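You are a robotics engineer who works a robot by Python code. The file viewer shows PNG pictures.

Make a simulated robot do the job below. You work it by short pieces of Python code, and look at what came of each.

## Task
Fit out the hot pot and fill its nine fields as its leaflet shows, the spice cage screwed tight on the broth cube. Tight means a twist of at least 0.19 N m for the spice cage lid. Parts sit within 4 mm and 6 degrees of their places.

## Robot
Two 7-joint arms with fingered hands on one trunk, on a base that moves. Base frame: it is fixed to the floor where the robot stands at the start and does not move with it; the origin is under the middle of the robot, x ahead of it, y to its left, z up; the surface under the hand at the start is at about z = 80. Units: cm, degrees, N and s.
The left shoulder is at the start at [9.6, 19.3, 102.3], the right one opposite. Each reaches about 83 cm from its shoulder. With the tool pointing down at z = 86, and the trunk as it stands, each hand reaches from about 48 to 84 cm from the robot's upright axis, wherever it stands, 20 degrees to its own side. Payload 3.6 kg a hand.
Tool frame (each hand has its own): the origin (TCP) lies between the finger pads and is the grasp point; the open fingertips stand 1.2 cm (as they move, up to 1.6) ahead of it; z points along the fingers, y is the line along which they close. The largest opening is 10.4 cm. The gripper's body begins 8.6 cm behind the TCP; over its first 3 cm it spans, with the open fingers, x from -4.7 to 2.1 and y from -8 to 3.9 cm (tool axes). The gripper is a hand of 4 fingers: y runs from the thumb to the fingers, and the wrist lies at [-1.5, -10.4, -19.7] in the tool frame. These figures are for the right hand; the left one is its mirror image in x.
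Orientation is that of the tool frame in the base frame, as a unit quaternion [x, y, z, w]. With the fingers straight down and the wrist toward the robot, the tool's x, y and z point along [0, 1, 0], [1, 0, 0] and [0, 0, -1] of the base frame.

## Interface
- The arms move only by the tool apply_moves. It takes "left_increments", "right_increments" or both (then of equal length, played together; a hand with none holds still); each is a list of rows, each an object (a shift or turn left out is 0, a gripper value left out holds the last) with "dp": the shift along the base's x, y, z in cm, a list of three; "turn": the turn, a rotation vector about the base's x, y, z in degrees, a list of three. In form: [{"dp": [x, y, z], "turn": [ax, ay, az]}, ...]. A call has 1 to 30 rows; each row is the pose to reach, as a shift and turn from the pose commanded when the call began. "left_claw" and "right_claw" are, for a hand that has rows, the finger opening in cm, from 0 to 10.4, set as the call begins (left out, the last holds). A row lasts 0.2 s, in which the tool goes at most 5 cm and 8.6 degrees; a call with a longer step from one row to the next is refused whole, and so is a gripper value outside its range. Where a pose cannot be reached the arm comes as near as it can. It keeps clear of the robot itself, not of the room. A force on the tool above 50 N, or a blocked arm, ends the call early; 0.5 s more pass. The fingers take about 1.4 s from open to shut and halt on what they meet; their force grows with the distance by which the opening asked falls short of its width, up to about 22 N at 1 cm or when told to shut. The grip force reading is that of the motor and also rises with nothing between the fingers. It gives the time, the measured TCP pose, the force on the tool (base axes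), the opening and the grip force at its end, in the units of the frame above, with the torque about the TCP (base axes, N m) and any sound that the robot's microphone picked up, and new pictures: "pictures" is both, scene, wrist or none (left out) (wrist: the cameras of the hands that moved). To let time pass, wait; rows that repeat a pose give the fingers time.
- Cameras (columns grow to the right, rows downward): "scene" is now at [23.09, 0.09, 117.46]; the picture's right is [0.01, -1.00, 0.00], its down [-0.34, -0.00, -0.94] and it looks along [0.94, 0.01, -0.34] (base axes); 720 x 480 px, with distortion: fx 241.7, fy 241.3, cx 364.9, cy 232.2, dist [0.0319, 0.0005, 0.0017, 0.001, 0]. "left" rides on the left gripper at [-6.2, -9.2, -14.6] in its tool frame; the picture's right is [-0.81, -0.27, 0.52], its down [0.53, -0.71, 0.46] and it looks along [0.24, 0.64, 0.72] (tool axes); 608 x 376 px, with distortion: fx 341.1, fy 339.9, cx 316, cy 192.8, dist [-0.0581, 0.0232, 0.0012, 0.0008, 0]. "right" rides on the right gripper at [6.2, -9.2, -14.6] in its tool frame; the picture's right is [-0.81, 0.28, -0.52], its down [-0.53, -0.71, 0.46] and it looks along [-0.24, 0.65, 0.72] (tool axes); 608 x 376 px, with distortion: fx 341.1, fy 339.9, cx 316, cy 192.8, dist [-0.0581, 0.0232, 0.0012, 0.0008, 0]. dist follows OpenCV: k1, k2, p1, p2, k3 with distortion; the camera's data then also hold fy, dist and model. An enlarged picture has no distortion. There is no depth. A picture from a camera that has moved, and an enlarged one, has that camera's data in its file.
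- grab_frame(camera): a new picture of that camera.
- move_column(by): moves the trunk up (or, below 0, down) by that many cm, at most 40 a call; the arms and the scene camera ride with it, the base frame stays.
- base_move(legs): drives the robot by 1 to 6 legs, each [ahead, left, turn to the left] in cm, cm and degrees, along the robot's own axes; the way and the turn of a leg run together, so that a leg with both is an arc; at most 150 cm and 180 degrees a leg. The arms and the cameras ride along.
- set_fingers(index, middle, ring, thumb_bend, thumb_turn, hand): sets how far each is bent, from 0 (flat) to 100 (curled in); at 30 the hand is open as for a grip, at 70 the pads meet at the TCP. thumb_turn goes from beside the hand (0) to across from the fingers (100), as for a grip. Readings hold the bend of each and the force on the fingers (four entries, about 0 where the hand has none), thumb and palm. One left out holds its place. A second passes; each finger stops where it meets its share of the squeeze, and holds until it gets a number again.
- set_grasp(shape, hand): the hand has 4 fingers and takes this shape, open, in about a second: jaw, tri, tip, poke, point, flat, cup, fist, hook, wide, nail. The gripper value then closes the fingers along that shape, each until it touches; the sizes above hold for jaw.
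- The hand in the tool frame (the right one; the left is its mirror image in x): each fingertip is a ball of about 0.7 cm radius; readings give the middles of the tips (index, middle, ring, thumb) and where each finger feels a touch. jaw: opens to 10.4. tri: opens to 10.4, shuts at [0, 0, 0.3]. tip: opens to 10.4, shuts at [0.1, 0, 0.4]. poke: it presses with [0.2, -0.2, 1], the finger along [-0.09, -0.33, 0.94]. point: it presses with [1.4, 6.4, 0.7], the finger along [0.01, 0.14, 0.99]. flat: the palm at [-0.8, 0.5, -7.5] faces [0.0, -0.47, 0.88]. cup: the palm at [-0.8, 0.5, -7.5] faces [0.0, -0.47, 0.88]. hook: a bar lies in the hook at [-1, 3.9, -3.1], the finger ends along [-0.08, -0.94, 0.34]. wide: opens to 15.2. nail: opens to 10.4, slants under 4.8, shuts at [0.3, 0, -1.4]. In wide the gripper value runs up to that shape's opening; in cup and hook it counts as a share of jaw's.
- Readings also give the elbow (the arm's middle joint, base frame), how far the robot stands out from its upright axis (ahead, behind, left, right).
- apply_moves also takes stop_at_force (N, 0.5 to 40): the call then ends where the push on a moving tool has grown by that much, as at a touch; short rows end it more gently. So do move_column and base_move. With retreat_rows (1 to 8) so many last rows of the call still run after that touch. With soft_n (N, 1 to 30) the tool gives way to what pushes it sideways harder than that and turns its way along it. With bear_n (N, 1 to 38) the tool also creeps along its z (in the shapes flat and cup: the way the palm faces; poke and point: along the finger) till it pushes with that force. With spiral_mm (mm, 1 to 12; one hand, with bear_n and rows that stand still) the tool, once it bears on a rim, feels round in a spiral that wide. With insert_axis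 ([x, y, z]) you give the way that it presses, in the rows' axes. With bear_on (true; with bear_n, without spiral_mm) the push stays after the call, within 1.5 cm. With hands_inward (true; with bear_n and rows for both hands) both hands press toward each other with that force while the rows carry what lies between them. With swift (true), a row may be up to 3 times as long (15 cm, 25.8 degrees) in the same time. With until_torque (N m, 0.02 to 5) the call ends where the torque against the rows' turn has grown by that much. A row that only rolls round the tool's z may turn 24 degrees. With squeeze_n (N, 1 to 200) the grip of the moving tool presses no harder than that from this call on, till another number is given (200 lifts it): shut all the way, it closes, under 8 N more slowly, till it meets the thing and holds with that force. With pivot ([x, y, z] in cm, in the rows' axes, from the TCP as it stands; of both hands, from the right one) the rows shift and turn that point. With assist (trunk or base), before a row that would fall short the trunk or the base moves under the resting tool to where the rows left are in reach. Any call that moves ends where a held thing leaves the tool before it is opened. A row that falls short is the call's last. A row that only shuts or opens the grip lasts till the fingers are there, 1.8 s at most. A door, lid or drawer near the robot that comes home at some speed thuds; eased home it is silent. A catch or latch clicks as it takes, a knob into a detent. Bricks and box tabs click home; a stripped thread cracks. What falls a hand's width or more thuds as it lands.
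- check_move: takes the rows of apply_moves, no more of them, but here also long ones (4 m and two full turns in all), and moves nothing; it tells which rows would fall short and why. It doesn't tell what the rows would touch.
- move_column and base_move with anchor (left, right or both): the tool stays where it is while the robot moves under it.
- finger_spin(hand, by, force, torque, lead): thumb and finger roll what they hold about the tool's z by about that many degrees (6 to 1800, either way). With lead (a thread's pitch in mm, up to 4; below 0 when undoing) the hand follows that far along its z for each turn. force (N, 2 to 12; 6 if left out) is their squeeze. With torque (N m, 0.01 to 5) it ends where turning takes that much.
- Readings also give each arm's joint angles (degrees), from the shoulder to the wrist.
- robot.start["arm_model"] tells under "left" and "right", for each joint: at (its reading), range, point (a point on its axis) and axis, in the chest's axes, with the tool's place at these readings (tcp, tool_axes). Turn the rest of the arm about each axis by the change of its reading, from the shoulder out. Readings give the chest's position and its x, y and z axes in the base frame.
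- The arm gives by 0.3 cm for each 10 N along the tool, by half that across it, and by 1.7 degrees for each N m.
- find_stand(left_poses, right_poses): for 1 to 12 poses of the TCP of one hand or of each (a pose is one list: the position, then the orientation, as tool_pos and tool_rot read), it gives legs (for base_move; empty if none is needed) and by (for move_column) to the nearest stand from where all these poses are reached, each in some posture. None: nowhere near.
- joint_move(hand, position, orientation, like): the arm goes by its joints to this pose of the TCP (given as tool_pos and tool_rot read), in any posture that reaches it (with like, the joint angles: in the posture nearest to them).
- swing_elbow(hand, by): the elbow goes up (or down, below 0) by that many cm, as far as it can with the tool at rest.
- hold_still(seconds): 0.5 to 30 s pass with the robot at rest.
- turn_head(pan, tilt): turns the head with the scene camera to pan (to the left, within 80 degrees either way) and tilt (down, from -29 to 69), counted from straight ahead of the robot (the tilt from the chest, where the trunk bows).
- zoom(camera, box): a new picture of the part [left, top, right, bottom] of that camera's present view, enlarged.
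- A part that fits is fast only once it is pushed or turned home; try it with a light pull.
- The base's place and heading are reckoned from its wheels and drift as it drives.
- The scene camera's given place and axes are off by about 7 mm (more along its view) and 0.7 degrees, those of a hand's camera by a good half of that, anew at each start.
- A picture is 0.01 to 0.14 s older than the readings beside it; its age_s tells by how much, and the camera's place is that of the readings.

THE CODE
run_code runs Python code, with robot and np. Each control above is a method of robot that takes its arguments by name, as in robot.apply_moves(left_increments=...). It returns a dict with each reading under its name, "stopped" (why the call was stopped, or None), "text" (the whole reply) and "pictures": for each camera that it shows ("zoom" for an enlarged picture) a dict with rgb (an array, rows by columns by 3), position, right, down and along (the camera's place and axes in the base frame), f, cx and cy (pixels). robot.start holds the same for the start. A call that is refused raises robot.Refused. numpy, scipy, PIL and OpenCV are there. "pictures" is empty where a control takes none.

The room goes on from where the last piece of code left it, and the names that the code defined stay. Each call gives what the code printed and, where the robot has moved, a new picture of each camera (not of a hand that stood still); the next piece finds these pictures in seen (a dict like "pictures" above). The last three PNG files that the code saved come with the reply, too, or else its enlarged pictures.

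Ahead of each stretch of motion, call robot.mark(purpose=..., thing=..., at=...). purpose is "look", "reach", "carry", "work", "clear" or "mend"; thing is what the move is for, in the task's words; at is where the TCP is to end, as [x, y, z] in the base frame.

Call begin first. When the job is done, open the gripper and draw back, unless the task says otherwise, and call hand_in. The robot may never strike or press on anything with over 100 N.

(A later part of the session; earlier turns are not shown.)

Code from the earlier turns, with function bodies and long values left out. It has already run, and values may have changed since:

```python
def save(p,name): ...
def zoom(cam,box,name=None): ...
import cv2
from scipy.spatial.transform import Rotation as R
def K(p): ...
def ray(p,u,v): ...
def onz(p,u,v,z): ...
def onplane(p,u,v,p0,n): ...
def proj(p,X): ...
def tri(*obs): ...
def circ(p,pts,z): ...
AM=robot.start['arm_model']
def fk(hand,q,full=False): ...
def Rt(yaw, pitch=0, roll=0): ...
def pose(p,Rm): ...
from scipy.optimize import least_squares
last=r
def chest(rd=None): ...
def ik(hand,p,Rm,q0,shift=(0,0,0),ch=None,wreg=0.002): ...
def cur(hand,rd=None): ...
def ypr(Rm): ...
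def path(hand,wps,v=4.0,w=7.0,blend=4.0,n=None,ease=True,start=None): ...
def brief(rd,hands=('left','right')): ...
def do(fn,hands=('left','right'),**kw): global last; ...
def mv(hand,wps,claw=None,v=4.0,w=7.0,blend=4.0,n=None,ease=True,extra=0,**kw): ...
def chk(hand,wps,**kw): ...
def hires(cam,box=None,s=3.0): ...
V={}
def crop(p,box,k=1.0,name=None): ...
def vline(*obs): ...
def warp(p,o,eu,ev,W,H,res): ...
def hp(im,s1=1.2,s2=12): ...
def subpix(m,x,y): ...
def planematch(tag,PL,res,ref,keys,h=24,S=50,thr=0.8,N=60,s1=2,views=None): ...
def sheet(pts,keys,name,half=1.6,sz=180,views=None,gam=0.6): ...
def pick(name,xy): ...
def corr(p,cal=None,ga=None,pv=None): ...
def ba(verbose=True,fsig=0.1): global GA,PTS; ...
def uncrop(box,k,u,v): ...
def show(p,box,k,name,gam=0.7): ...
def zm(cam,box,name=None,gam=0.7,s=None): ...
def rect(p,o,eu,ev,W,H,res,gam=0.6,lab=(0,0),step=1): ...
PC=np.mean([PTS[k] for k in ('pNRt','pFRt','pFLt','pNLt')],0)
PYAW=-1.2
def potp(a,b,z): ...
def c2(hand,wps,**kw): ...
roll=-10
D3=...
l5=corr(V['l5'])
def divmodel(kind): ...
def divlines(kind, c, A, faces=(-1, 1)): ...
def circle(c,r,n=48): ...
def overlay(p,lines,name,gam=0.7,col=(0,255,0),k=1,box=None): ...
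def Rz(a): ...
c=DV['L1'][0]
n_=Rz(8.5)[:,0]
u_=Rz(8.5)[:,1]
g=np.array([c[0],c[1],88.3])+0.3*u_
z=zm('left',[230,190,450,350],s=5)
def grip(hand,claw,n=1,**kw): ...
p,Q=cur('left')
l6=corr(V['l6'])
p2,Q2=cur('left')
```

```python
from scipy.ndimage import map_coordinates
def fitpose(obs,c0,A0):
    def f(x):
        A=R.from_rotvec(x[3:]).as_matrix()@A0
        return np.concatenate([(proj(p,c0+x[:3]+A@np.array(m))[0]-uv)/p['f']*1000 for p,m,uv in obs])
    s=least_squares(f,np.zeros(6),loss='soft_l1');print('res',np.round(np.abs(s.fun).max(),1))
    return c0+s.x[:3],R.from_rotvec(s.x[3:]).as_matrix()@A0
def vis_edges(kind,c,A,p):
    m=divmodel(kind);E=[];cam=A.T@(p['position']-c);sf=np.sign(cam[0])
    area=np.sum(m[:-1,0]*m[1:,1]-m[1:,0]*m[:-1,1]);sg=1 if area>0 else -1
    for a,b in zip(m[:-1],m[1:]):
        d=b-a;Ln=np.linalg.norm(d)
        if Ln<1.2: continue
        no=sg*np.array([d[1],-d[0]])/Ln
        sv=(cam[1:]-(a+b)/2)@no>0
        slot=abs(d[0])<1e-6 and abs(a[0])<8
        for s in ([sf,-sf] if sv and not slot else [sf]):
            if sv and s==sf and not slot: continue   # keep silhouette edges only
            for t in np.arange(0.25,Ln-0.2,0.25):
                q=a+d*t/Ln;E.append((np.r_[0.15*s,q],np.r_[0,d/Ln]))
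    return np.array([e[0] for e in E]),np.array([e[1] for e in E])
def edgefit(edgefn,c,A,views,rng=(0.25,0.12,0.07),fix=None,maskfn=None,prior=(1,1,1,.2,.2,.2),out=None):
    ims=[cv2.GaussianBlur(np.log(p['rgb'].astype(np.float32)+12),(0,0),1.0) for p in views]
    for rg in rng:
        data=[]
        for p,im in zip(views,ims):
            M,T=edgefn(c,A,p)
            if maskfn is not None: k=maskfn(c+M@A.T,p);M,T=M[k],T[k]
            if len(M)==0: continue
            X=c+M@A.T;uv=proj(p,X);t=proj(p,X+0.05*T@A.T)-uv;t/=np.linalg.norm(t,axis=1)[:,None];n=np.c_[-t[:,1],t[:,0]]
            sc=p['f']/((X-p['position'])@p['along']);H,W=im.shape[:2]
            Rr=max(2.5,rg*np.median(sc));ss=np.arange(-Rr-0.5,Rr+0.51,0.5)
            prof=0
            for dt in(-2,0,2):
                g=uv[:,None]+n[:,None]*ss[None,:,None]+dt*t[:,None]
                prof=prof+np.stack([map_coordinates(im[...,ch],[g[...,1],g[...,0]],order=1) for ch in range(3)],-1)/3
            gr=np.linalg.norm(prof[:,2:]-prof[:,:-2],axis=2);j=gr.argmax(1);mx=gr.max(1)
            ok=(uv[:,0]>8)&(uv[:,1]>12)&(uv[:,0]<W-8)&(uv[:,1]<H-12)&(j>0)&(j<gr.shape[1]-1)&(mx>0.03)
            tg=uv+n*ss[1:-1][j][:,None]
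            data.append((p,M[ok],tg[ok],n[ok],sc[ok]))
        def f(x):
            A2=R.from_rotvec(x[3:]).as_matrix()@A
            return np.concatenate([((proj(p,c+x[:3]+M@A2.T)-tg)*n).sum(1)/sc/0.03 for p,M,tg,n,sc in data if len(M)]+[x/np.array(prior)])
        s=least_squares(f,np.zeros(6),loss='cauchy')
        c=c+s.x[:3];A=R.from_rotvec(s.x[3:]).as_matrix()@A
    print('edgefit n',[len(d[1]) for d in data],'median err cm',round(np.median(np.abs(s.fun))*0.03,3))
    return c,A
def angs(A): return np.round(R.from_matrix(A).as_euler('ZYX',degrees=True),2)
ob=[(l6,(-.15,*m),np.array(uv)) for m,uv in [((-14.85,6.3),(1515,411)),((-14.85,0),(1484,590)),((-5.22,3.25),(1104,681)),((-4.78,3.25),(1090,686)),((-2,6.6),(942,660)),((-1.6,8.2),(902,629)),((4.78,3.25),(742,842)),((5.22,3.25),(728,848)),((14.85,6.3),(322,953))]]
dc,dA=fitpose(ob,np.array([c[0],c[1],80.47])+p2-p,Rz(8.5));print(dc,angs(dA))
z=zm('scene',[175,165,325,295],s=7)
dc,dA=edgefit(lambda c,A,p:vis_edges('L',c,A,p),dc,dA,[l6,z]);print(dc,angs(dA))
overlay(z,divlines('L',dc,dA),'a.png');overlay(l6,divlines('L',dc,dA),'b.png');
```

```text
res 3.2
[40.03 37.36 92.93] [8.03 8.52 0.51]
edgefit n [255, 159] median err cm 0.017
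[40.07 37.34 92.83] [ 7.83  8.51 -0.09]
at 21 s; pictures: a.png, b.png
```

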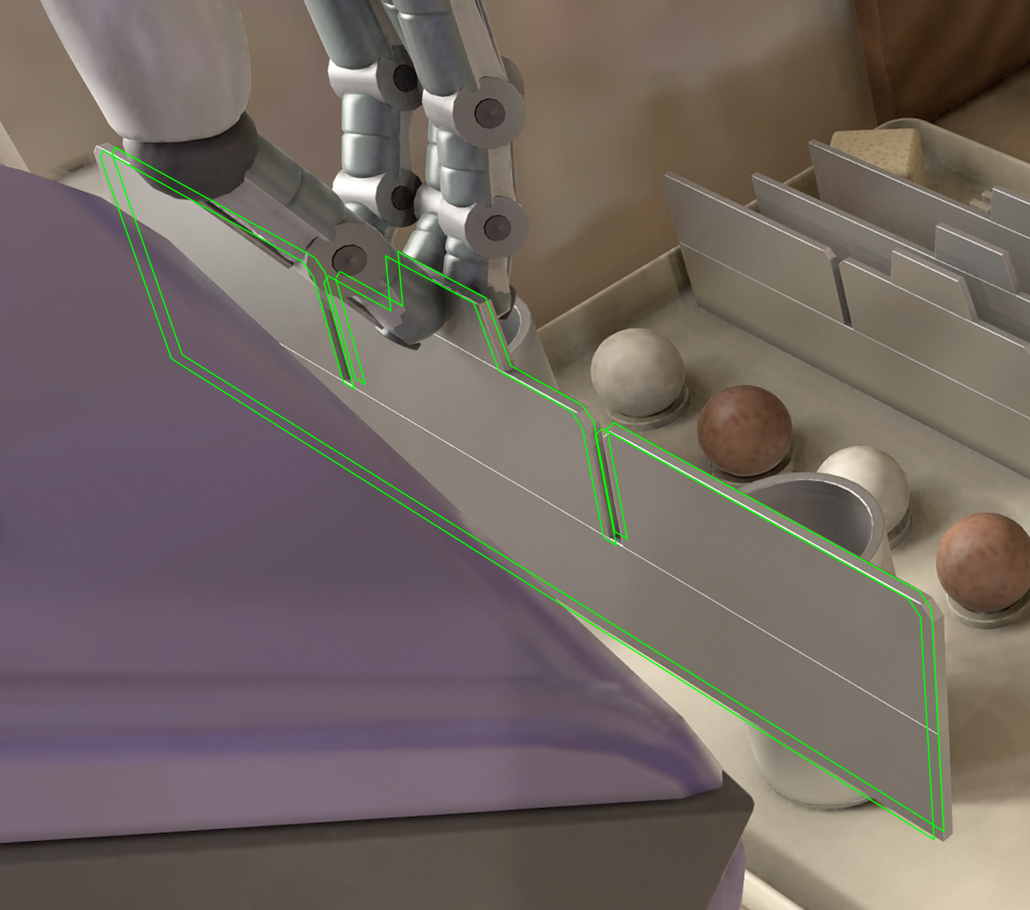

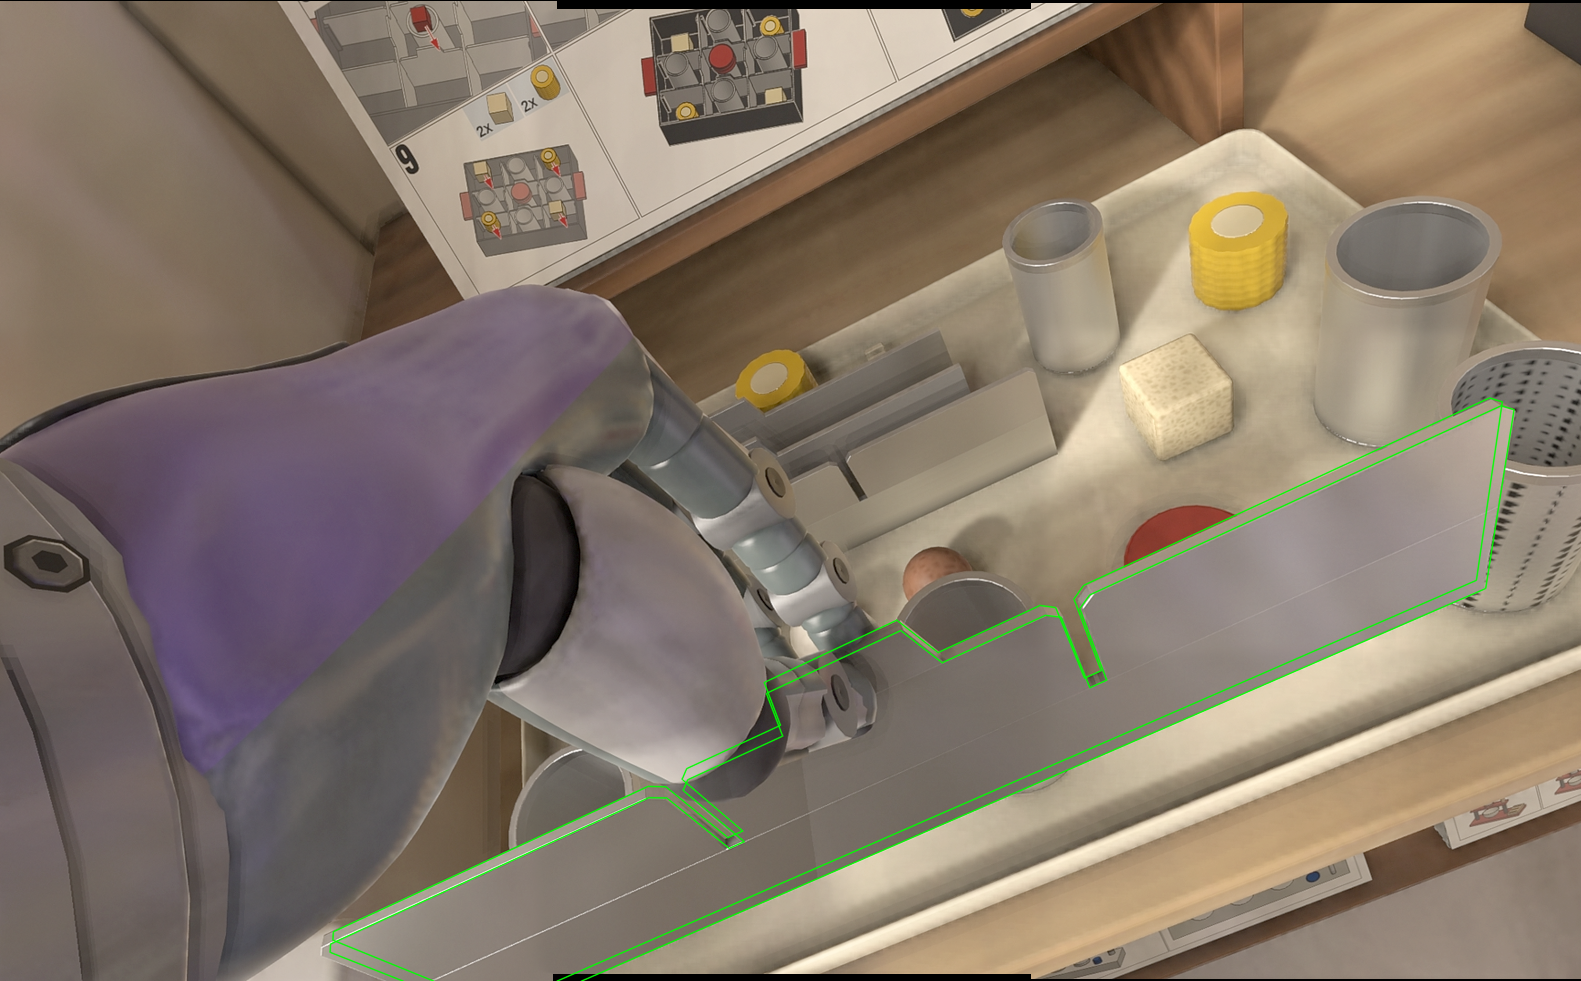

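```python
def inhand(hand,c,A):
    p,Q=cur(hand);return Q.T@(c-p),Q.T@A
def tcpfor(H,c,A):
    Q=A@H[1].T;return np.array(c)-Q@H[0],Q
def objpose(hand,H):
    p,Q=cur(hand);return p+Q@H[0],Q@H[1]
H=inhand('left',dc,dA)
wps=[tcpfor(H,[58,36,93],Rz(5)),tcpfor(H,[67,12,93],Rz(0)),tcpfor(H,potp(4,2,92.5),Rz(PYAW)),tcpfor(H,potp(4,0,88.9),Rz(PYAW))]
print(wps[-1][0],ypr(wps[-1][1]))
robot.mark(purpose='look',thing='hot pot guides',at=list(cur('left')[0]))
do(robot.turn_head,(),pan=10,tilt=50)
t=c2('left',wps,v=3.2,w=5,blend=8)
if t.startswith('every'):
    robot.mark(purpose='carry',thing='first long divider',at=list(tcpfor(H,potp(4,0,80.6),Rz(PYAW))[0]))
    mv('left',wps,v=3.2,w=5,blend=8);print(last['left_fingertips'],last['chest position'])
```

```text
[ 69.4  -17.91  96.81] [-0.48 -8.58 -9.95]
t 22.3 stopped: None
  > left_touch: [[-0.8, 0.07, 0.34], [1.09, 0.07, 0.26], -, [-0.09, -0.21, 0.37]]
left hand would fall short: row 20, 21, 22, 23, 24, 25, 26 (row 20: joint 2 at its end (1 is at the shoulder); short by 2.2 cm and 0.0 degrees; another posture of the arm reaches the last pose; with assist the robot looks for a place from which the rows are in reach)
at 22 s; pictures: scene
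```

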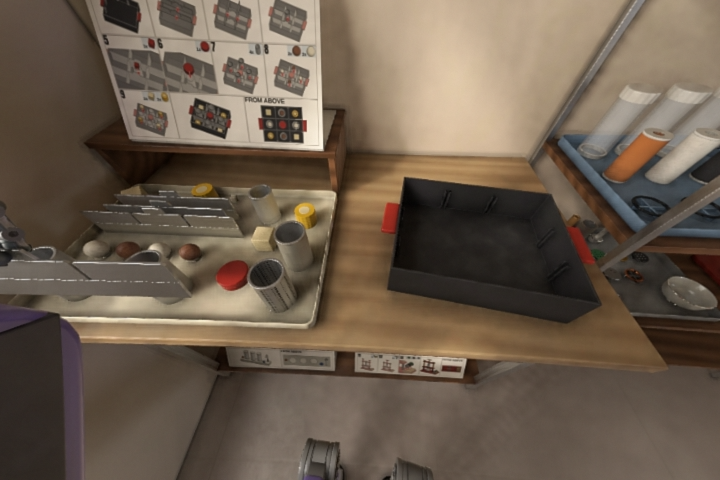

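```python
for mid in ([[62,38,92],[70,14,92]],[[66,36,92],[70,12,92]],[[64,30,91.5],[70,8,91.5]],[[68,38,91.5],[72,10,91.5]]):
    wps=[tcpfor(H,mid[0],Rz(5)),tcpfor(H,mid[1],Rz(0)),tcpfor(H,potp(4,2,91.5),Rz(PYAW)),tcpfor(H,potp(4,0,88.9),Rz(PYAW))]
    print(mid,end=' ');c2('left',wps,v=3.4,w=5,blend=8)
```

```text
[[62, 38, 92], [70, 14, 92]] left hand would fall short: row 20, 21, 22, 23, 24, 25, 26 (row 20: joint 2 at its end (1 is at the shoulder); short by 0.6 cm and 0.0 degrees; another posture of the arm reaches the last pose; with assist the robot looks for a place from which the rows are in reach)
[[66, 36, 92], [70, 12, 92]] left hand would fall short: row 20, 21, 22, 23, 24, 25, 26 (row 20: joint 2 at its end (1 is at the shoulder); short by 0.4 cm and 0.0 degrees; another posture of the arm reaches the last pose; with assist the robot looks for a place from which the rows are in reach)
[[64, 30, 91.5], [70, 8, 91.5]] left hand would fall short: row 18, 19, 20, 21, 22, 23, 24 (row 18: joint 2 at its end (1 is at the shoulder); short by 0.3 cm and 0.0 degrees; another posture of the arm reaches the last pose; with assist the robot looks for a place from which the rows are in reach)
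[[68, 38, 91.5], [72, 10, 91.5]] left hand would fall short: row 21, 22, 23, 24, 25, 26, 27 (row 21: joint 2 at its end (1 is at the shoulder); short by 0.5 cm and 0.0 degrees; another posture of the arm reaches the last pose; with assist the robot looks for a place from which the rows are in reach)
at 22 s; pictures: scene
```

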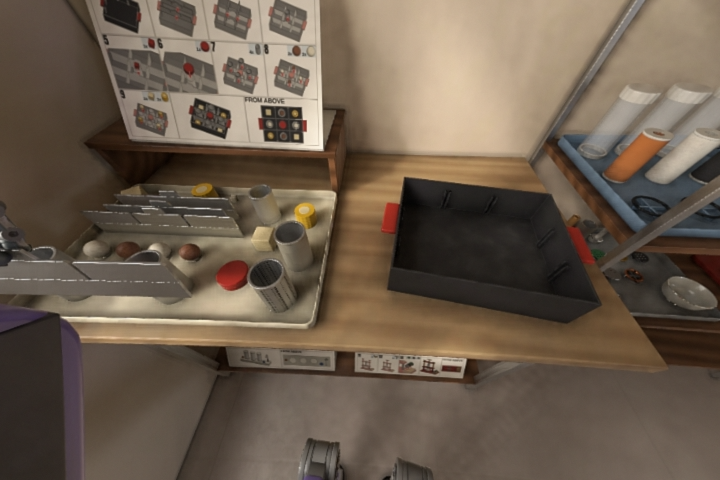

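```python
def allik(hand,p,Q,N=25,seed=0,shift=(0,0,0)):
    rg=np.array(AM[hand]['range']);rn=np.random.default_rng(seed);out=[]
    for i in range(N):
        q,e,pts=ik(hand,p,Q,rn.uniform(rg[:,0],rg[:,1]),shift,wreg=0.0005)
        if e<0.15: out.append((q,pts[3]))
    for q,e in sorted(out,key=lambda a:a[1][2]): print(np.round(q),np.round(e))
allik('left',*wps[-1])
for b in (14,10,6,3,0):
    w_=[tcpfor(H,[66,36,92],Rz(5)),tcpfor(H,[70,12,92],Rz(0)),tcpfor(H,potp(4,b,91.5),Rz(PYAW))]
    print(b,end=' ');c2('left',w_,v=3.4,w=5,blend=8)
for pit in (0,-4,-8.5):
    print(pit,end=' ');c2('left',[([60,36,101],Rt(4,pit,roll)),([68,12,101],Rt(0,pit,roll)),(potp(4,0,101),Rt(PYAW,pit,roll)),(potp(4,0,88.3),None)],v=3.6)
    print(pit,end=' ');c2('left',[([60,36,101],Rt(4,-pit,roll)),([68,12,101],Rt(0,-pit,roll)),(potp(4,0,101),Rt(PYAW,-pit,roll)),(potp(4,0,88.3),None)],v=3.6)
print(ypr(Rt(0,8.5,0)))
```

```text
[  76.  -22.  -36.   96.  -13. -103.   39.] [44.  3. 93.]
[  76.  -22.  -36.   96.  -13. -103.   39.] [44.  3. 93.]
[  76.  -22.  -36.   96.  -13. -103.   39.] [44.  3. 93.]
[  95.   -4.  -57.   96. -163.  102. -112.] [51. 11. 99.]
[ 106.    2.  -69.   96. -150.   96. -100.] [ 53.  14. 104.]
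[107.   2. -70.  96.  31. -96.  81.] [ 53.  14. 105.]
[118.   5. -82.  96.  41. -89.  91.] [ 54.  16. 110.]
[ 129.    5.  -93.   96. -130.   80.  -81.] [ 54.  16. 116.]
[ 137.    4. -102.   96. -123.   73.  -75.] [ 53.  15. 120.]
[ 157.   -5. -124.   96.   71.  -52.  116.] [ 49.  11. 129.]
[ 169.  -14. -136.   96.   80.  -36.  122.] [ 44.   6. 132.]
14 left hand would fall short: row 21, 22 (row 21: joint 2 at its end (1 is at the shoulder); short by 0.5 cm and 0.0 degrees; another posture of the arm reaches the last pose; with assist the robot looks for a place from which the rows are in reach)
10 left hand would fall short: row 21, 22, 23 (row 21: joint 2 at its end (1 is at the shoulder); short by 2.3 cm and 0.0 degrees; another posture of the arm reaches the last pose; with assist the robot looks for a place from which the rows are in reach)
6 left hand would fall short: row 21, 22, 23, 24 (row 21: joint 2 at its end (1 is at the shoulder); short by 3.0 cm and 0.0 degrees; another posture of the arm reaches the last pose; with assist the robot looks for a place from which the rows are in reach)
3 left hand would fall short: row 21, 22, 23, 24, 25 (row 21: joint 2 at its end (1 is at the shoulder); short by 2.9 cm and 0.0 degrees; another posture of the arm reaches the last pose; with assist the robot looks for a place from which the rows are in reach)
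0 left hand would fall short: row 21, 22, 23, 24, 25, 26 (row 21: joint 2 at its end (1 is at the shoulder); short by 2.7 cm and 0.0 degrees; another posture of the arm reaches the last pose; with assist the robot looks for a place from which the rows are in reach)
0 left hand would fall short: row 18, 19, 20, 21, 22, 23, 24, 25, 26, 27 (row 18: joint 2 at its end (1 is at the shoulder); short by 1.5 cm and 0.0 degrees; another posture of the arm reaches the last pose; with assist the robot looks for a place from which the rows are in reach)
0 left hand would fall short: row 18, 19, 20, 21, 22, 23, 24, 25, 26, 27 (row 18: joint 2 at its end (1 is at the shoulder); short by 1.5 cm and 0.0 degrees; another posture of the arm reaches the last pose; with assist the robot looks for a place from which the rows are in reach)
-4 left hand would fall short: row 18, 19, 20, 21, 22, 23, 24, 25, 26, 27 (row 18: joint 2 at its end (1 is at the shoulder); short by 2.0 cm and 0.0 degrees; another posture of the arm reaches the last pose; with assist the robot looks for a place from which the rows are in reach)
-4 left hand would fall short: row 18, 19, 20, 21, 22, 23, 24, 25, 26, 27 (row 18: joint 2 at its end (1 is at the shoulder); short by 1.1 cm and 0.0 degrees; another posture of the arm reaches the last pose; with assist the robot looks for a place from which the rows are in reach)
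-8.5 left hand would fall short: row 18, 19, 20, 21, 22, 23, 24, 25, 26, 27 (row 18: joint 2 at its end (1 is at the shoulder); short by 2.7 cm and 0.0 degrees; another posture of the arm reaches the last pose; with assist the robot looks for a place from which the rows are in reach)
-8.5 left hand would fall short: row 18, 19, 20, 21, 22, 23, 24, 25, 26, 27 (row 18: joint 2 at its end (1 is at the shoulder); short by 0.7 cm and 0.0 degrees; another posture of the arm reaches the last pose; with assist the robot looks for a place from which the rows are in reach)
[ 0.  -8.5  0. ]
at 22 s; pictures: scene
```

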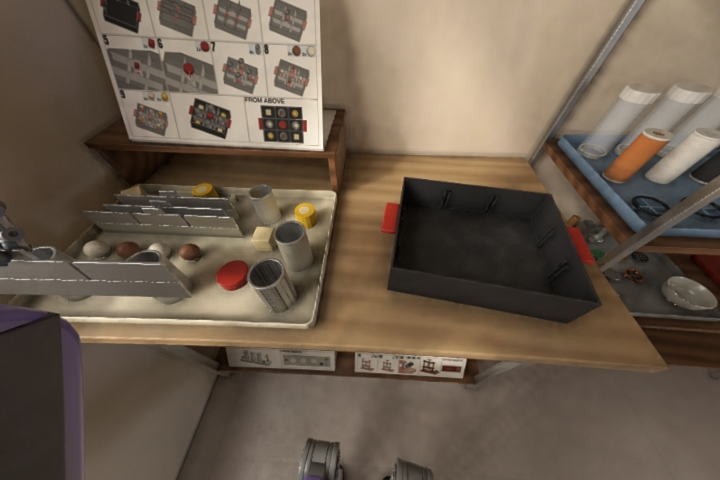

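```python
def ok(hand,wps,**kw):
    t=robot.check_move(**{hand+'_increments':path(hand,wps,**kw)})['text'].split('\n')[0]
    return 'OK' if t.startswith('every') else t[len(hand)+22:len(hand)+26]+t[t.find('(')+1:t.find('(')+24]
for y1,a1 in ((42,8),(36,-15),(36,25),(44,-15),(44,25)):
  for x1 in (56,66):
    w_=[tcpfor(H,[x1,y1,91.5],Rz(a1)),tcpfor(H,[68,14,91.5],Rz(a1/2)),tcpfor(H,potp(4,2,91.5),Rz(PYAW)),tcpfor(H,potp(4,0,88.9),Rz(PYAW))]
    print(x1,y1,a1,ok('left',w_,v=3.6,w=5,blend=8))
q=np.array(last['left_joint angles'])
for p_ in ([50,37,93],[58,36,93],[64,28,93],[67,12,93],[68,0,93]):
    q,e,pts=ik('left',*tcpfor(H,p_,Rz(4)),q);print(np.round(q),round(e,1),np.round(pts[3]))
```

```text
56 42 8 : rorow 20: joint 2 at its 
66 42 8 : rorow 22: joint 2 at its 
56 36 -15 OK
66 36 -15 : rorow 20: joint 2 at its 
56 36 25 : rorow 17: joint 2 at its 
66 36 25 : rorow 19: joint 2 at its 
56 44 -15 OK
66 44 -15 OK
56 44 25 : rorow 19: joint 2 at its 
66 44 25 : rorow 21: joint 2 at its 
[ -8.  57.  76. 134.  85. -83.  21.] 0.0 [ 14.  44. 100.]
[-10.  72.  65. 126.  80. -71.  28.] 0.0 [ 19.  47. 106.]
[-16.  92.  60. 126.  72. -61.  51.] 0.0 [ 26.  47. 113.]
[-26. 122.  66. 129.  61. -64.  88.] 0.0 [ 39.  41. 121.]
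[-30. 146.  71. 122.  61. -70. 104.] 0.0 [ 47.  31. 124.]
at 22 s; pictures: scene
```

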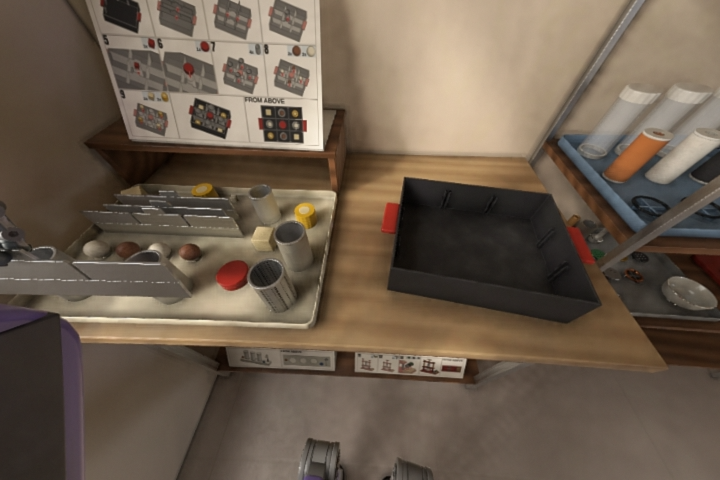

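```python
w_=[tcpfor(H,[60,43,92],Rz(-20)),tcpfor(H,[68,14,92],Rz(-10)),tcpfor(H,potp(4,2,92),Rz(PYAW)),tcpfor(H,potp(4,0,88.9),Rz(PYAW))]
if ok('left',w_,v=3.4,w=5,blend=8)=='OK':
    robot.mark(purpose='carry',thing='first long divider',at=list(tcpfor(H,potp(4,0,80.6),Rz(PYAW))[0]))
    mv('left',w_,v=3.4,w=5,blend=8);print(w_[-1][0],ypr(w_[-1][1]),last['left_fingertips'],last['chest position'])
else: print('no')
```

```text
no
at 22 s; pictures: scene
```

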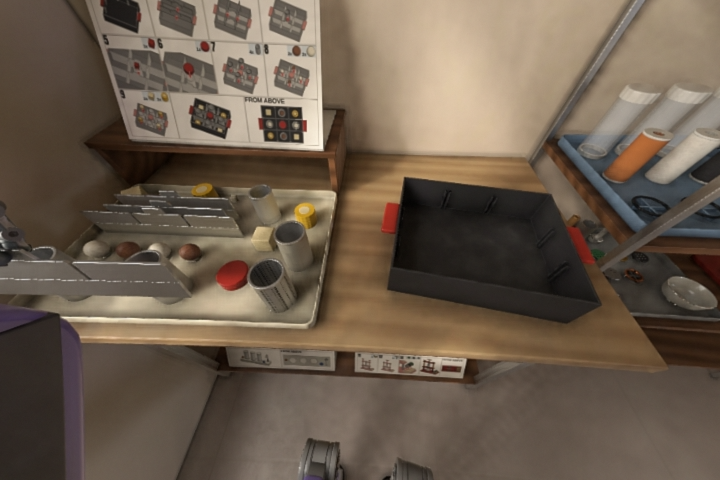

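```python
def fkb(hand,q):
    c_,A_=chest();P,Q,pts=fk(hand,q,True);return c_+A_@P,A_@Q,pts@A_.T+c_
q0=np.array(last['left_joint angles'])
for tgt,like in [(potp(4,0,93),[112,3,-75,96,36,-92,86]),([66,20,94],[60,45,-20,120,55,-85,55])]:
    q1,e,pts=ik('left',*tcpfor(H,tgt,Rz(PYAW)),np.array(like,float));print(np.round(q1),e,pts[3])
    for s in np.linspace(0,1,9):
        P,Q,pts=fkb('left',q0+(q1-q0)*s);cc=P+Q@H[0];AA=Q@H[1]
        print(np.round(P),angs(AA).round(),'ends',np.round(cc+14.85*AA[:,1]),np.round(cc-14.85*AA[:,1]))
```

```text
[116.   2. -72.  95.  40. -95.  84.] 8.381701108596399e-05 [ 54.03  14.6  109.58]
[ 41.  38. 101.] [ 8.  8. -0.] ends [38. 52. 93.] [42. 23. 93.]
[46. 36. 97.] [ 11.  11. -17.] ends [41. 47. 85.] [48. 19. 93.]
[52. 31. 93.] [  9.  16. -32.] ends [47. 39. 79.] [55. 14. 94.]
[59. 23. 92.] [  3.  20. -42.] ends [53. 29. 78.] [61.  7. 96.]
[64. 13. 94.] [ -5.  22. -46.] ends [58. 18. 79.] [65. -3. 99.]
[67.  2. 97.] [-10.  23. -42.] ends [62.  9. 82.] [ 66. -14. 100.]
[67. -8. 99.] [-11.  22. -31.] ends [64.  2. 86.] [ 65. -24. 100.]
[ 68. -15. 100.] [ -6.  15. -15.] ends [66. -2. 89.] [ 65. -31.  96.]
[ 69. -18. 101.] [-1. -0. -0.] ends [70. -3. 93.] [ 69. -33.  93.]
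[ 76.  55. -15. 127.  58. -93.  45.] 0.00022889968721986412 [ 37.86  41.12 100.33]
[ 41.  38. 101.] [ 8.  8. -0.] ends [38. 52. 93.] [42. 23. 93.]
[ 45.  36. 100.] [ 6.  7. -5.] ends [42. 50. 90.] [46. 20. 93.]
[48. 34. 99.] [ 5.  6. -8.] ends [46. 47. 89.] [49. 18. 93.]
[52. 32. 99.] [  3.   6. -10.] ends [51. 45. 88.] [53. 16. 94.]
[55. 29. 99.] [  1.   5. -11.] ends [54. 42. 88.] [56. 13. 94.]
[ 59.  26. 100.] [ -0.   4. -10.] ends [58. 40. 89.] [58. 10. 94.]
[ 61.  24. 100.] [-1.  3. -8.] ends [61. 37. 90.] [61.  8. 94.]
[ 64.  22. 101.] [-2.  2. -4.] ends [64. 36. 92.] [63.  6. 94.]
[ 66.  20. 102.] [-1. -0. -0.] ends [66. 35. 94.] [66.  5. 94.]
at 22 s; pictures: none, as the robot has not moved
```

```python
robot.mark(purpose='carry',thing='first long divider',at=list(tcpfor(H,potp(4,0,80.6),Rz(PYAW))[0]))
mv('left',[tcpfor(H,[60,37,93],Rz(-4))],v=3.4,w=5)
w_=[tcpfor(H,[68,14,92.5],Rz(-3)),tcpfor(H,potp(4,2,92),Rz(PYAW)),tcpfor(H,potp(4,0,88.9),Rz(PYAW))]
print(ok('left',w_,v=3.4,w=5,blend=8))
```

```text
t 24.3 stopped: None
left [ 59.8   37.04 101.06] ypr [-3.53 -8.21 -9.92] F [-0.4, 0.1, -2.2] T [0.06, 0.03, 0.0] gap 0.0 grip 22.0 ff [12.0, 6.7, 0.0, 0.0, 18.7, 0.0] q [ -6.  76.  60. 116.  88. -68.  15.] elb [20.79, 47.17, 106.82]
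  > left_touch: [[-0.68, 0.07, 0.31], [1.1, 0.16, 0.27], -, [-0.08, -0.13, 0.34]]
  > left joints allow a turn about the tool's z of: [170.0, -160.0]
OK
at 24 s; pictures: scene, left
```

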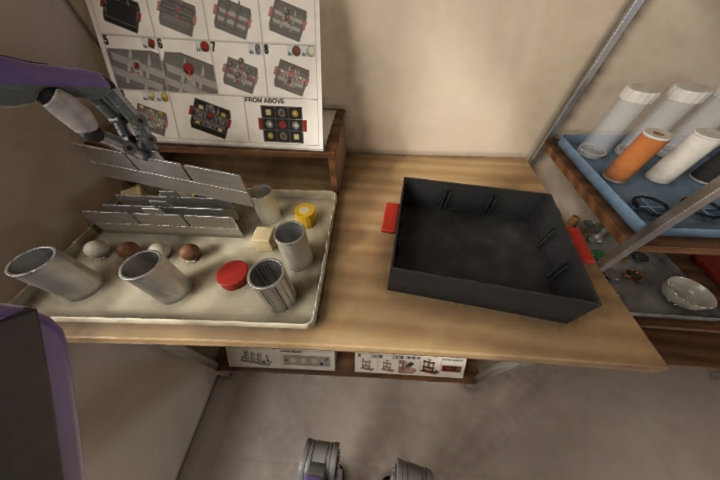

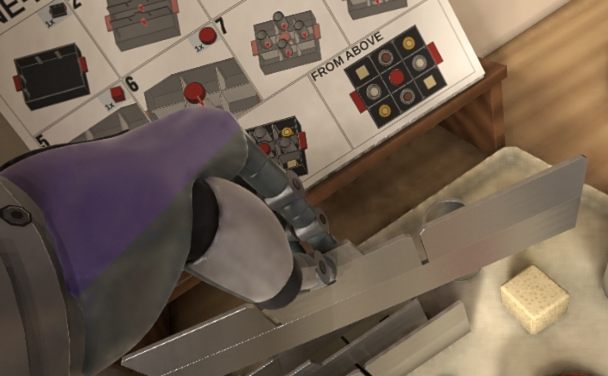

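```python
V['s7']=hires('scene',[0,60,680,350],3.5);V['l7']=hires('left',None,2.5)
for k in('s7','l7'):V[k].update(grp=1,key=k)
do(robot.swing_elbow,('left',),hand='left',by=-8)
if ok('left',w_,v=3.4,w=5,blend=8)=='OK':
    mv('left',w_,v=3.4,w=5,blend=8);print(w_[-1][0],ypr(w_[-1][1]),last['left_fingertips'],last['chest position'])
else: print('no')
```

```text
t 26.0 stopped: None
left [ 59.81  37.04 101.04] ypr [-3.43 -8.36 -9.92] F [-0.7, -0.1, -1.2] T [0.03, 0.0, -0.02] gap 0.0 grip 22.3 ff [12.6, 5.6, 0.0, 0.1, 16.6, 0.0] q [ 34.  63.  36. 116.  78. -88.  12.] elb [25.59, 44.56, 98.96]
  > left_touch: [[-0.22, 0.22, 0.34], [0.85, 0.03, 0.23], -, [0.02, -0.26, 0.3]]
t 30.4 stopped: None
left [ 69.5  -17.99  96.88] ypr [ -0.8   -8.54 -10.03] F [0.5, -0.9, -1.9] T [-0.02, -0.01, 0.01] gap 0.0 grip 21.9 ff [11.7, 6.8, 0.0, 0.0, 18.5, 0.1] q [108.   2. -71.  96.  32. -95.  81.] elb [53.46, 14.46, 105.06]
  > left_touch: [[-0.63, 0.08, 0.26], [1.06, 0.13, 0.25], -, [0.04, -0.26, 0.33]]
  > left joints allow a turn about the tool's z of: [150.0, -70.0]
[ 69.4  -17.91  96.81] [-0.48 -8.58 -9.95] [[-0.63, 0.46, 0.44], [1.14, 0.56, 0.3], [2.7, -0.17, -0.16], [-0.02, -0.74, 0.16]] [21.06, -3.11, 112.94]
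at 30 s; pictures: scene, left, 288_zoom.png, 289_zoom.png, 290_zoom.png
```

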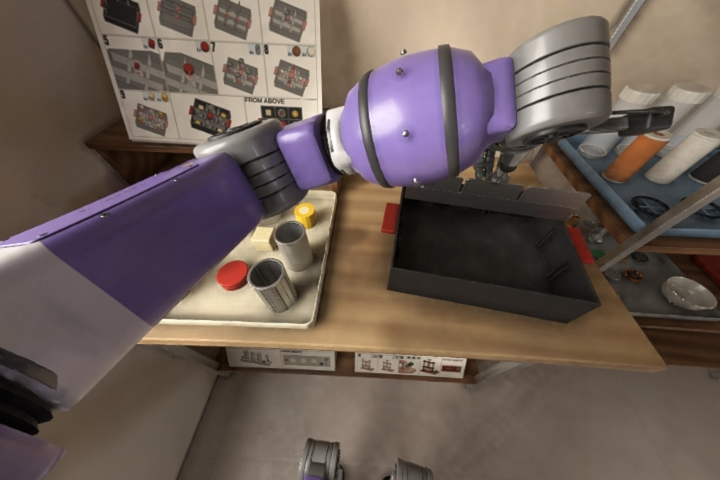

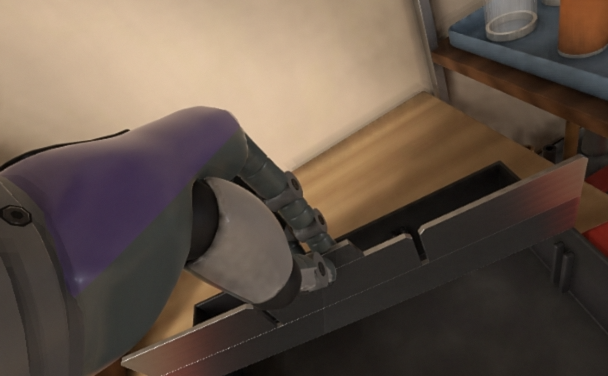

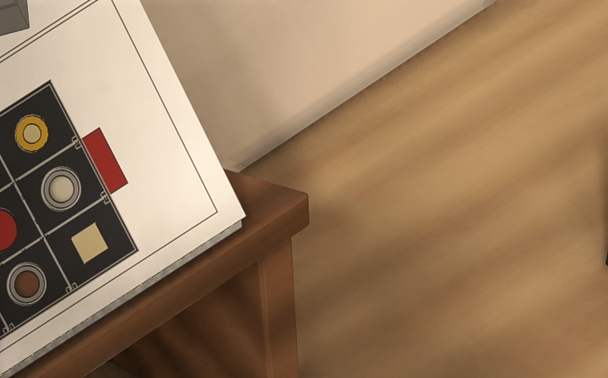

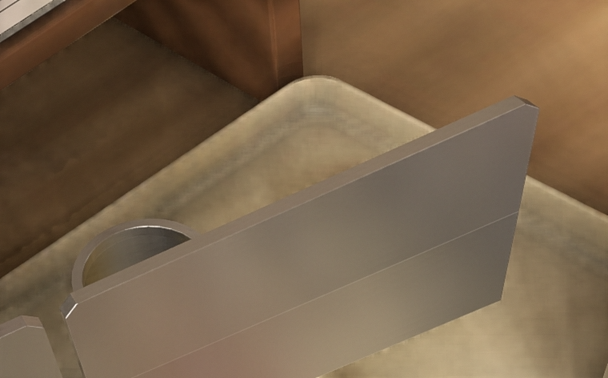

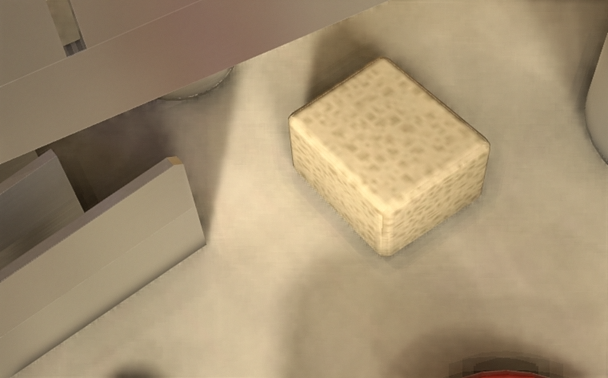

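```python
ZF=80.55
def potlines(pc=None,yaw=None,guides=True):
    pc=PC if pc is None else pc;A=Rz(PYAW if yaw is None else yaw);o=np.r_[pc[:2],0];Ls=[]
    rc=lambda a,b,z:np.array([(a,b,z),(a,-b,z),(-a,-b,z),(-a,b,z),(a,b,z)])
    Ls+=[rc(12.3,15.3,88.05),rc(12,15,88.05)]
    if guides:
      for s in(-1,1):
        for k in(-1,1):
            for e in(-1,1):
                g0,g1=4*k+0.27*e,4*k+0.67*e
                Ls.append(np.array([(g0,14.2*s,ZF),(g0,14.2*s,86.3),(g0,15*s,86.3),(g1,15*s,86.3),(g1,14.2*s,86.3),(g0,14.2*s,86.3)]))
                g0,g1=5*k+0.27*e,5*k+0.67*e
                Ls.append(np.array([(11.2*s,g0,ZF),(11.2*s,g0,86.3),(12*s,g0,86.3),(12*s,g1,86.3),(11.2*s,g1,86.3),(11.2*s,g0,86.3)]))
    return [(o+L_@A.T,(255,255,0)) for L_ in Ls]
def three(hand='left',other='right'):
    return zm('scene',[380,160,610,330],s=6),zm(hand,[100,120,608,376],s=3),zm(other,[0,0,260,310],s=4)
zs,zl,zr=three()
dc,dA=objpose('left',H);print(dc,angs(dA))
for z,n in((zs,'a.png'),(zl,'b.png'),(zr,'c.png')): overlay(z,divlines('L',dc,dA)+potlines(),n,gam=0.55)
```

```text
[ 69.65 -18.06  88.97] [-1.53  0.04 -0.08]
at 30 s; pictures: a.png, b.png, c.png
```

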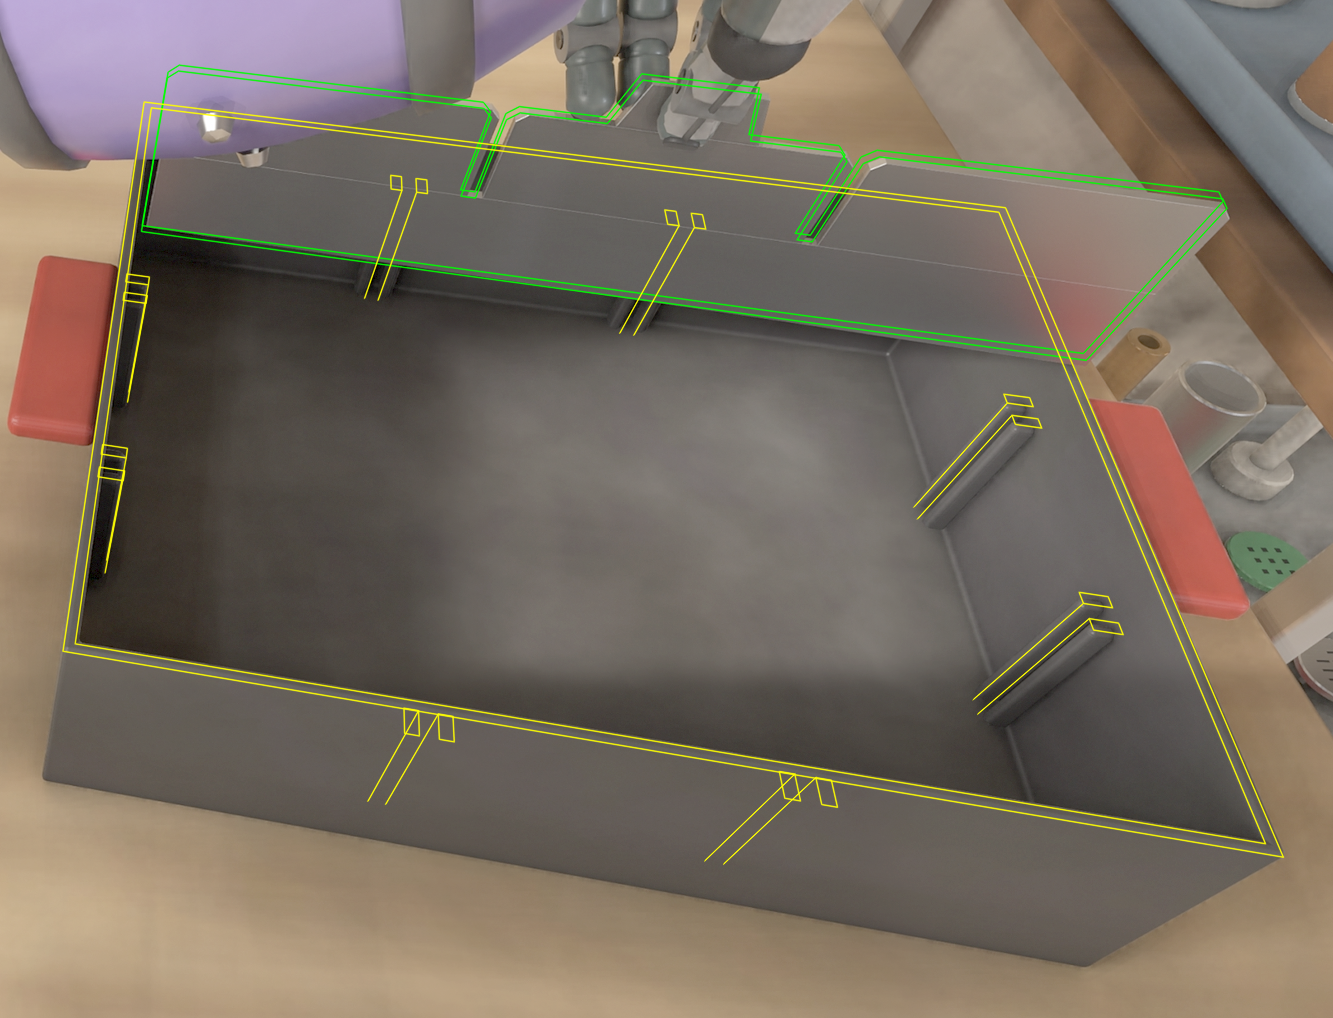

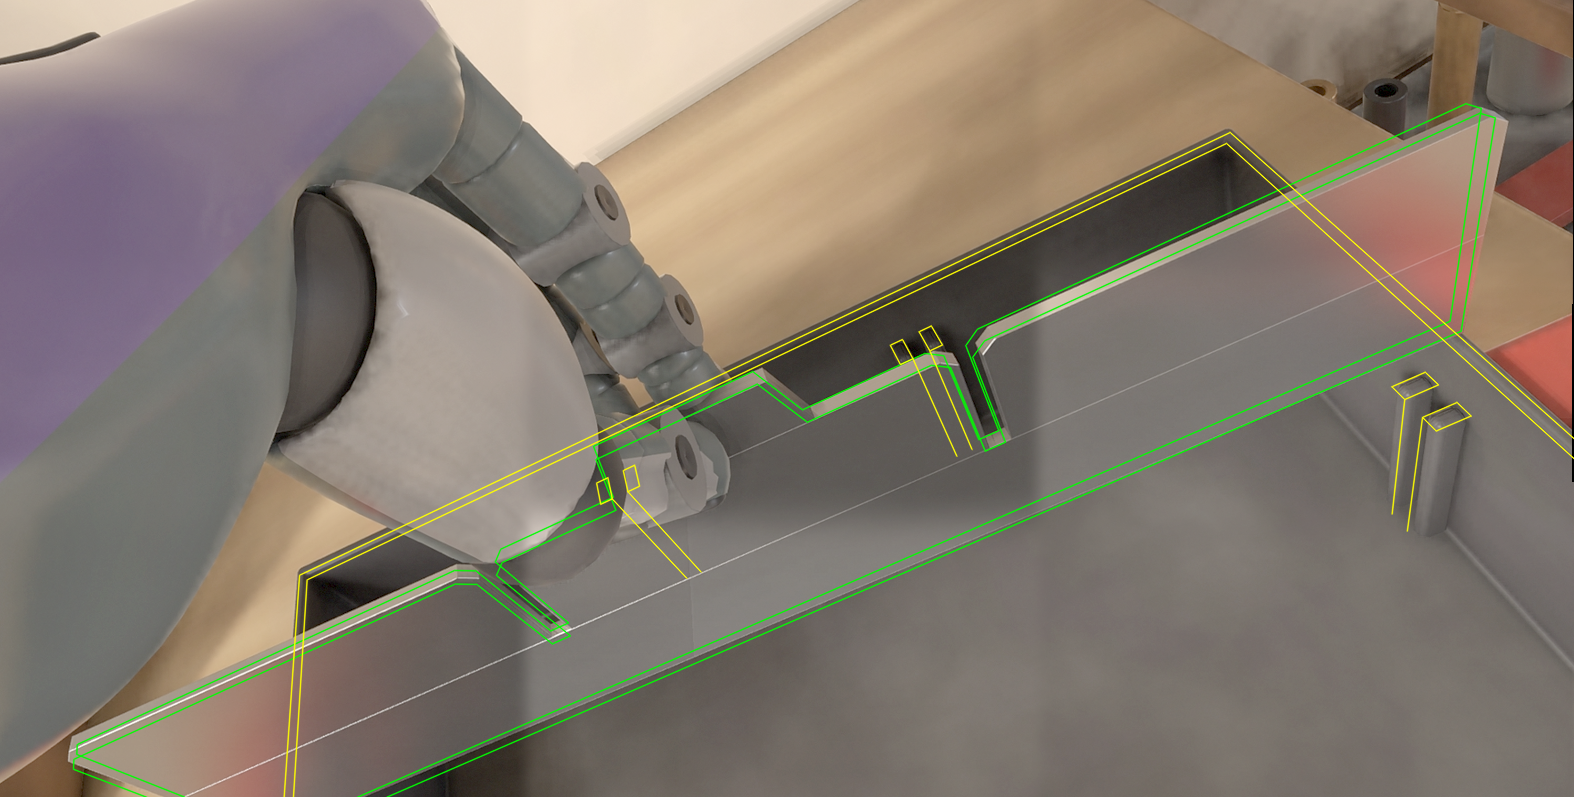

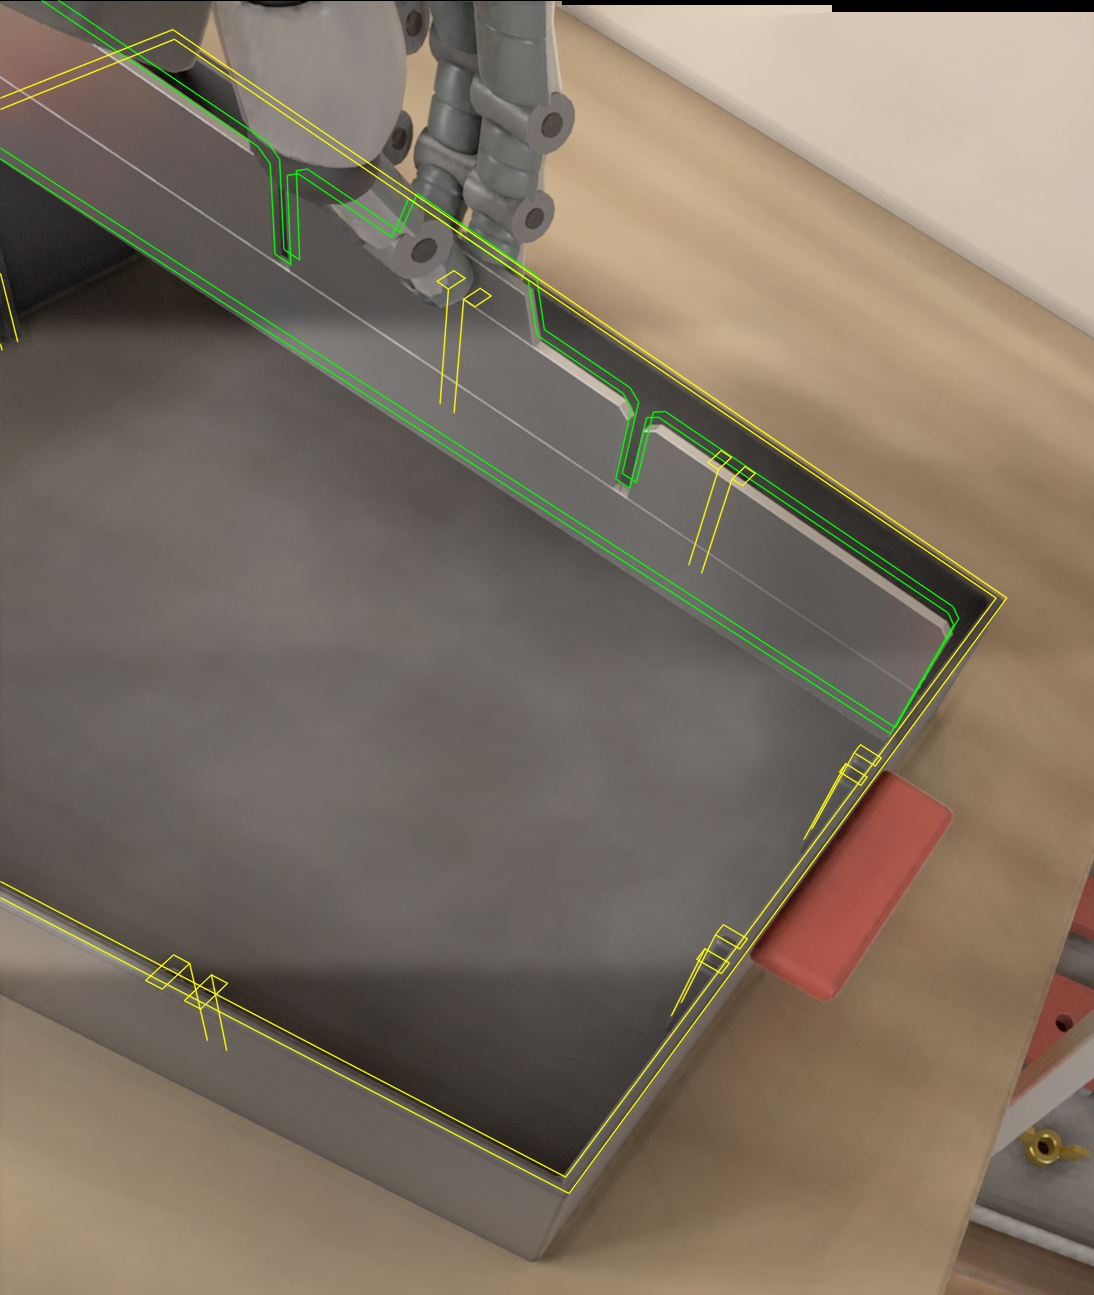

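```python
V['s8']=hires('scene',[380,160,610,330],6);V['l8']=hires('left',[100,120,608,376],3);V['r8']=hires('right',[0,0,260,310],4)
for k in('s8','l8','r8'):V[k].update(grp=1,key=k)
CV={k:corr(V[k]) for k in V}
MP={'BL':(14.85,0),'TL':(14.85,6.3),'SL':(5.0,3.25),'tabR':(-2,6.6),'SR':(-5.0,3.25),'TR':(-14.85,6.3),'MR':(-14.85,3.25),'BR':(-14.85,0)}
def sheetT(pts,keys,name,**kw):
    sheet(pts,keys,name,**kw)
sheet({'d8'+n:dc+dA@np.r_[-.15,m] for n,m in MP.items()},['s8','l8','r8'],'a.png',half=0.9,views=CV,sz=200,gam=0.5)
```

```text
at 30 s; pictures: a.png
```

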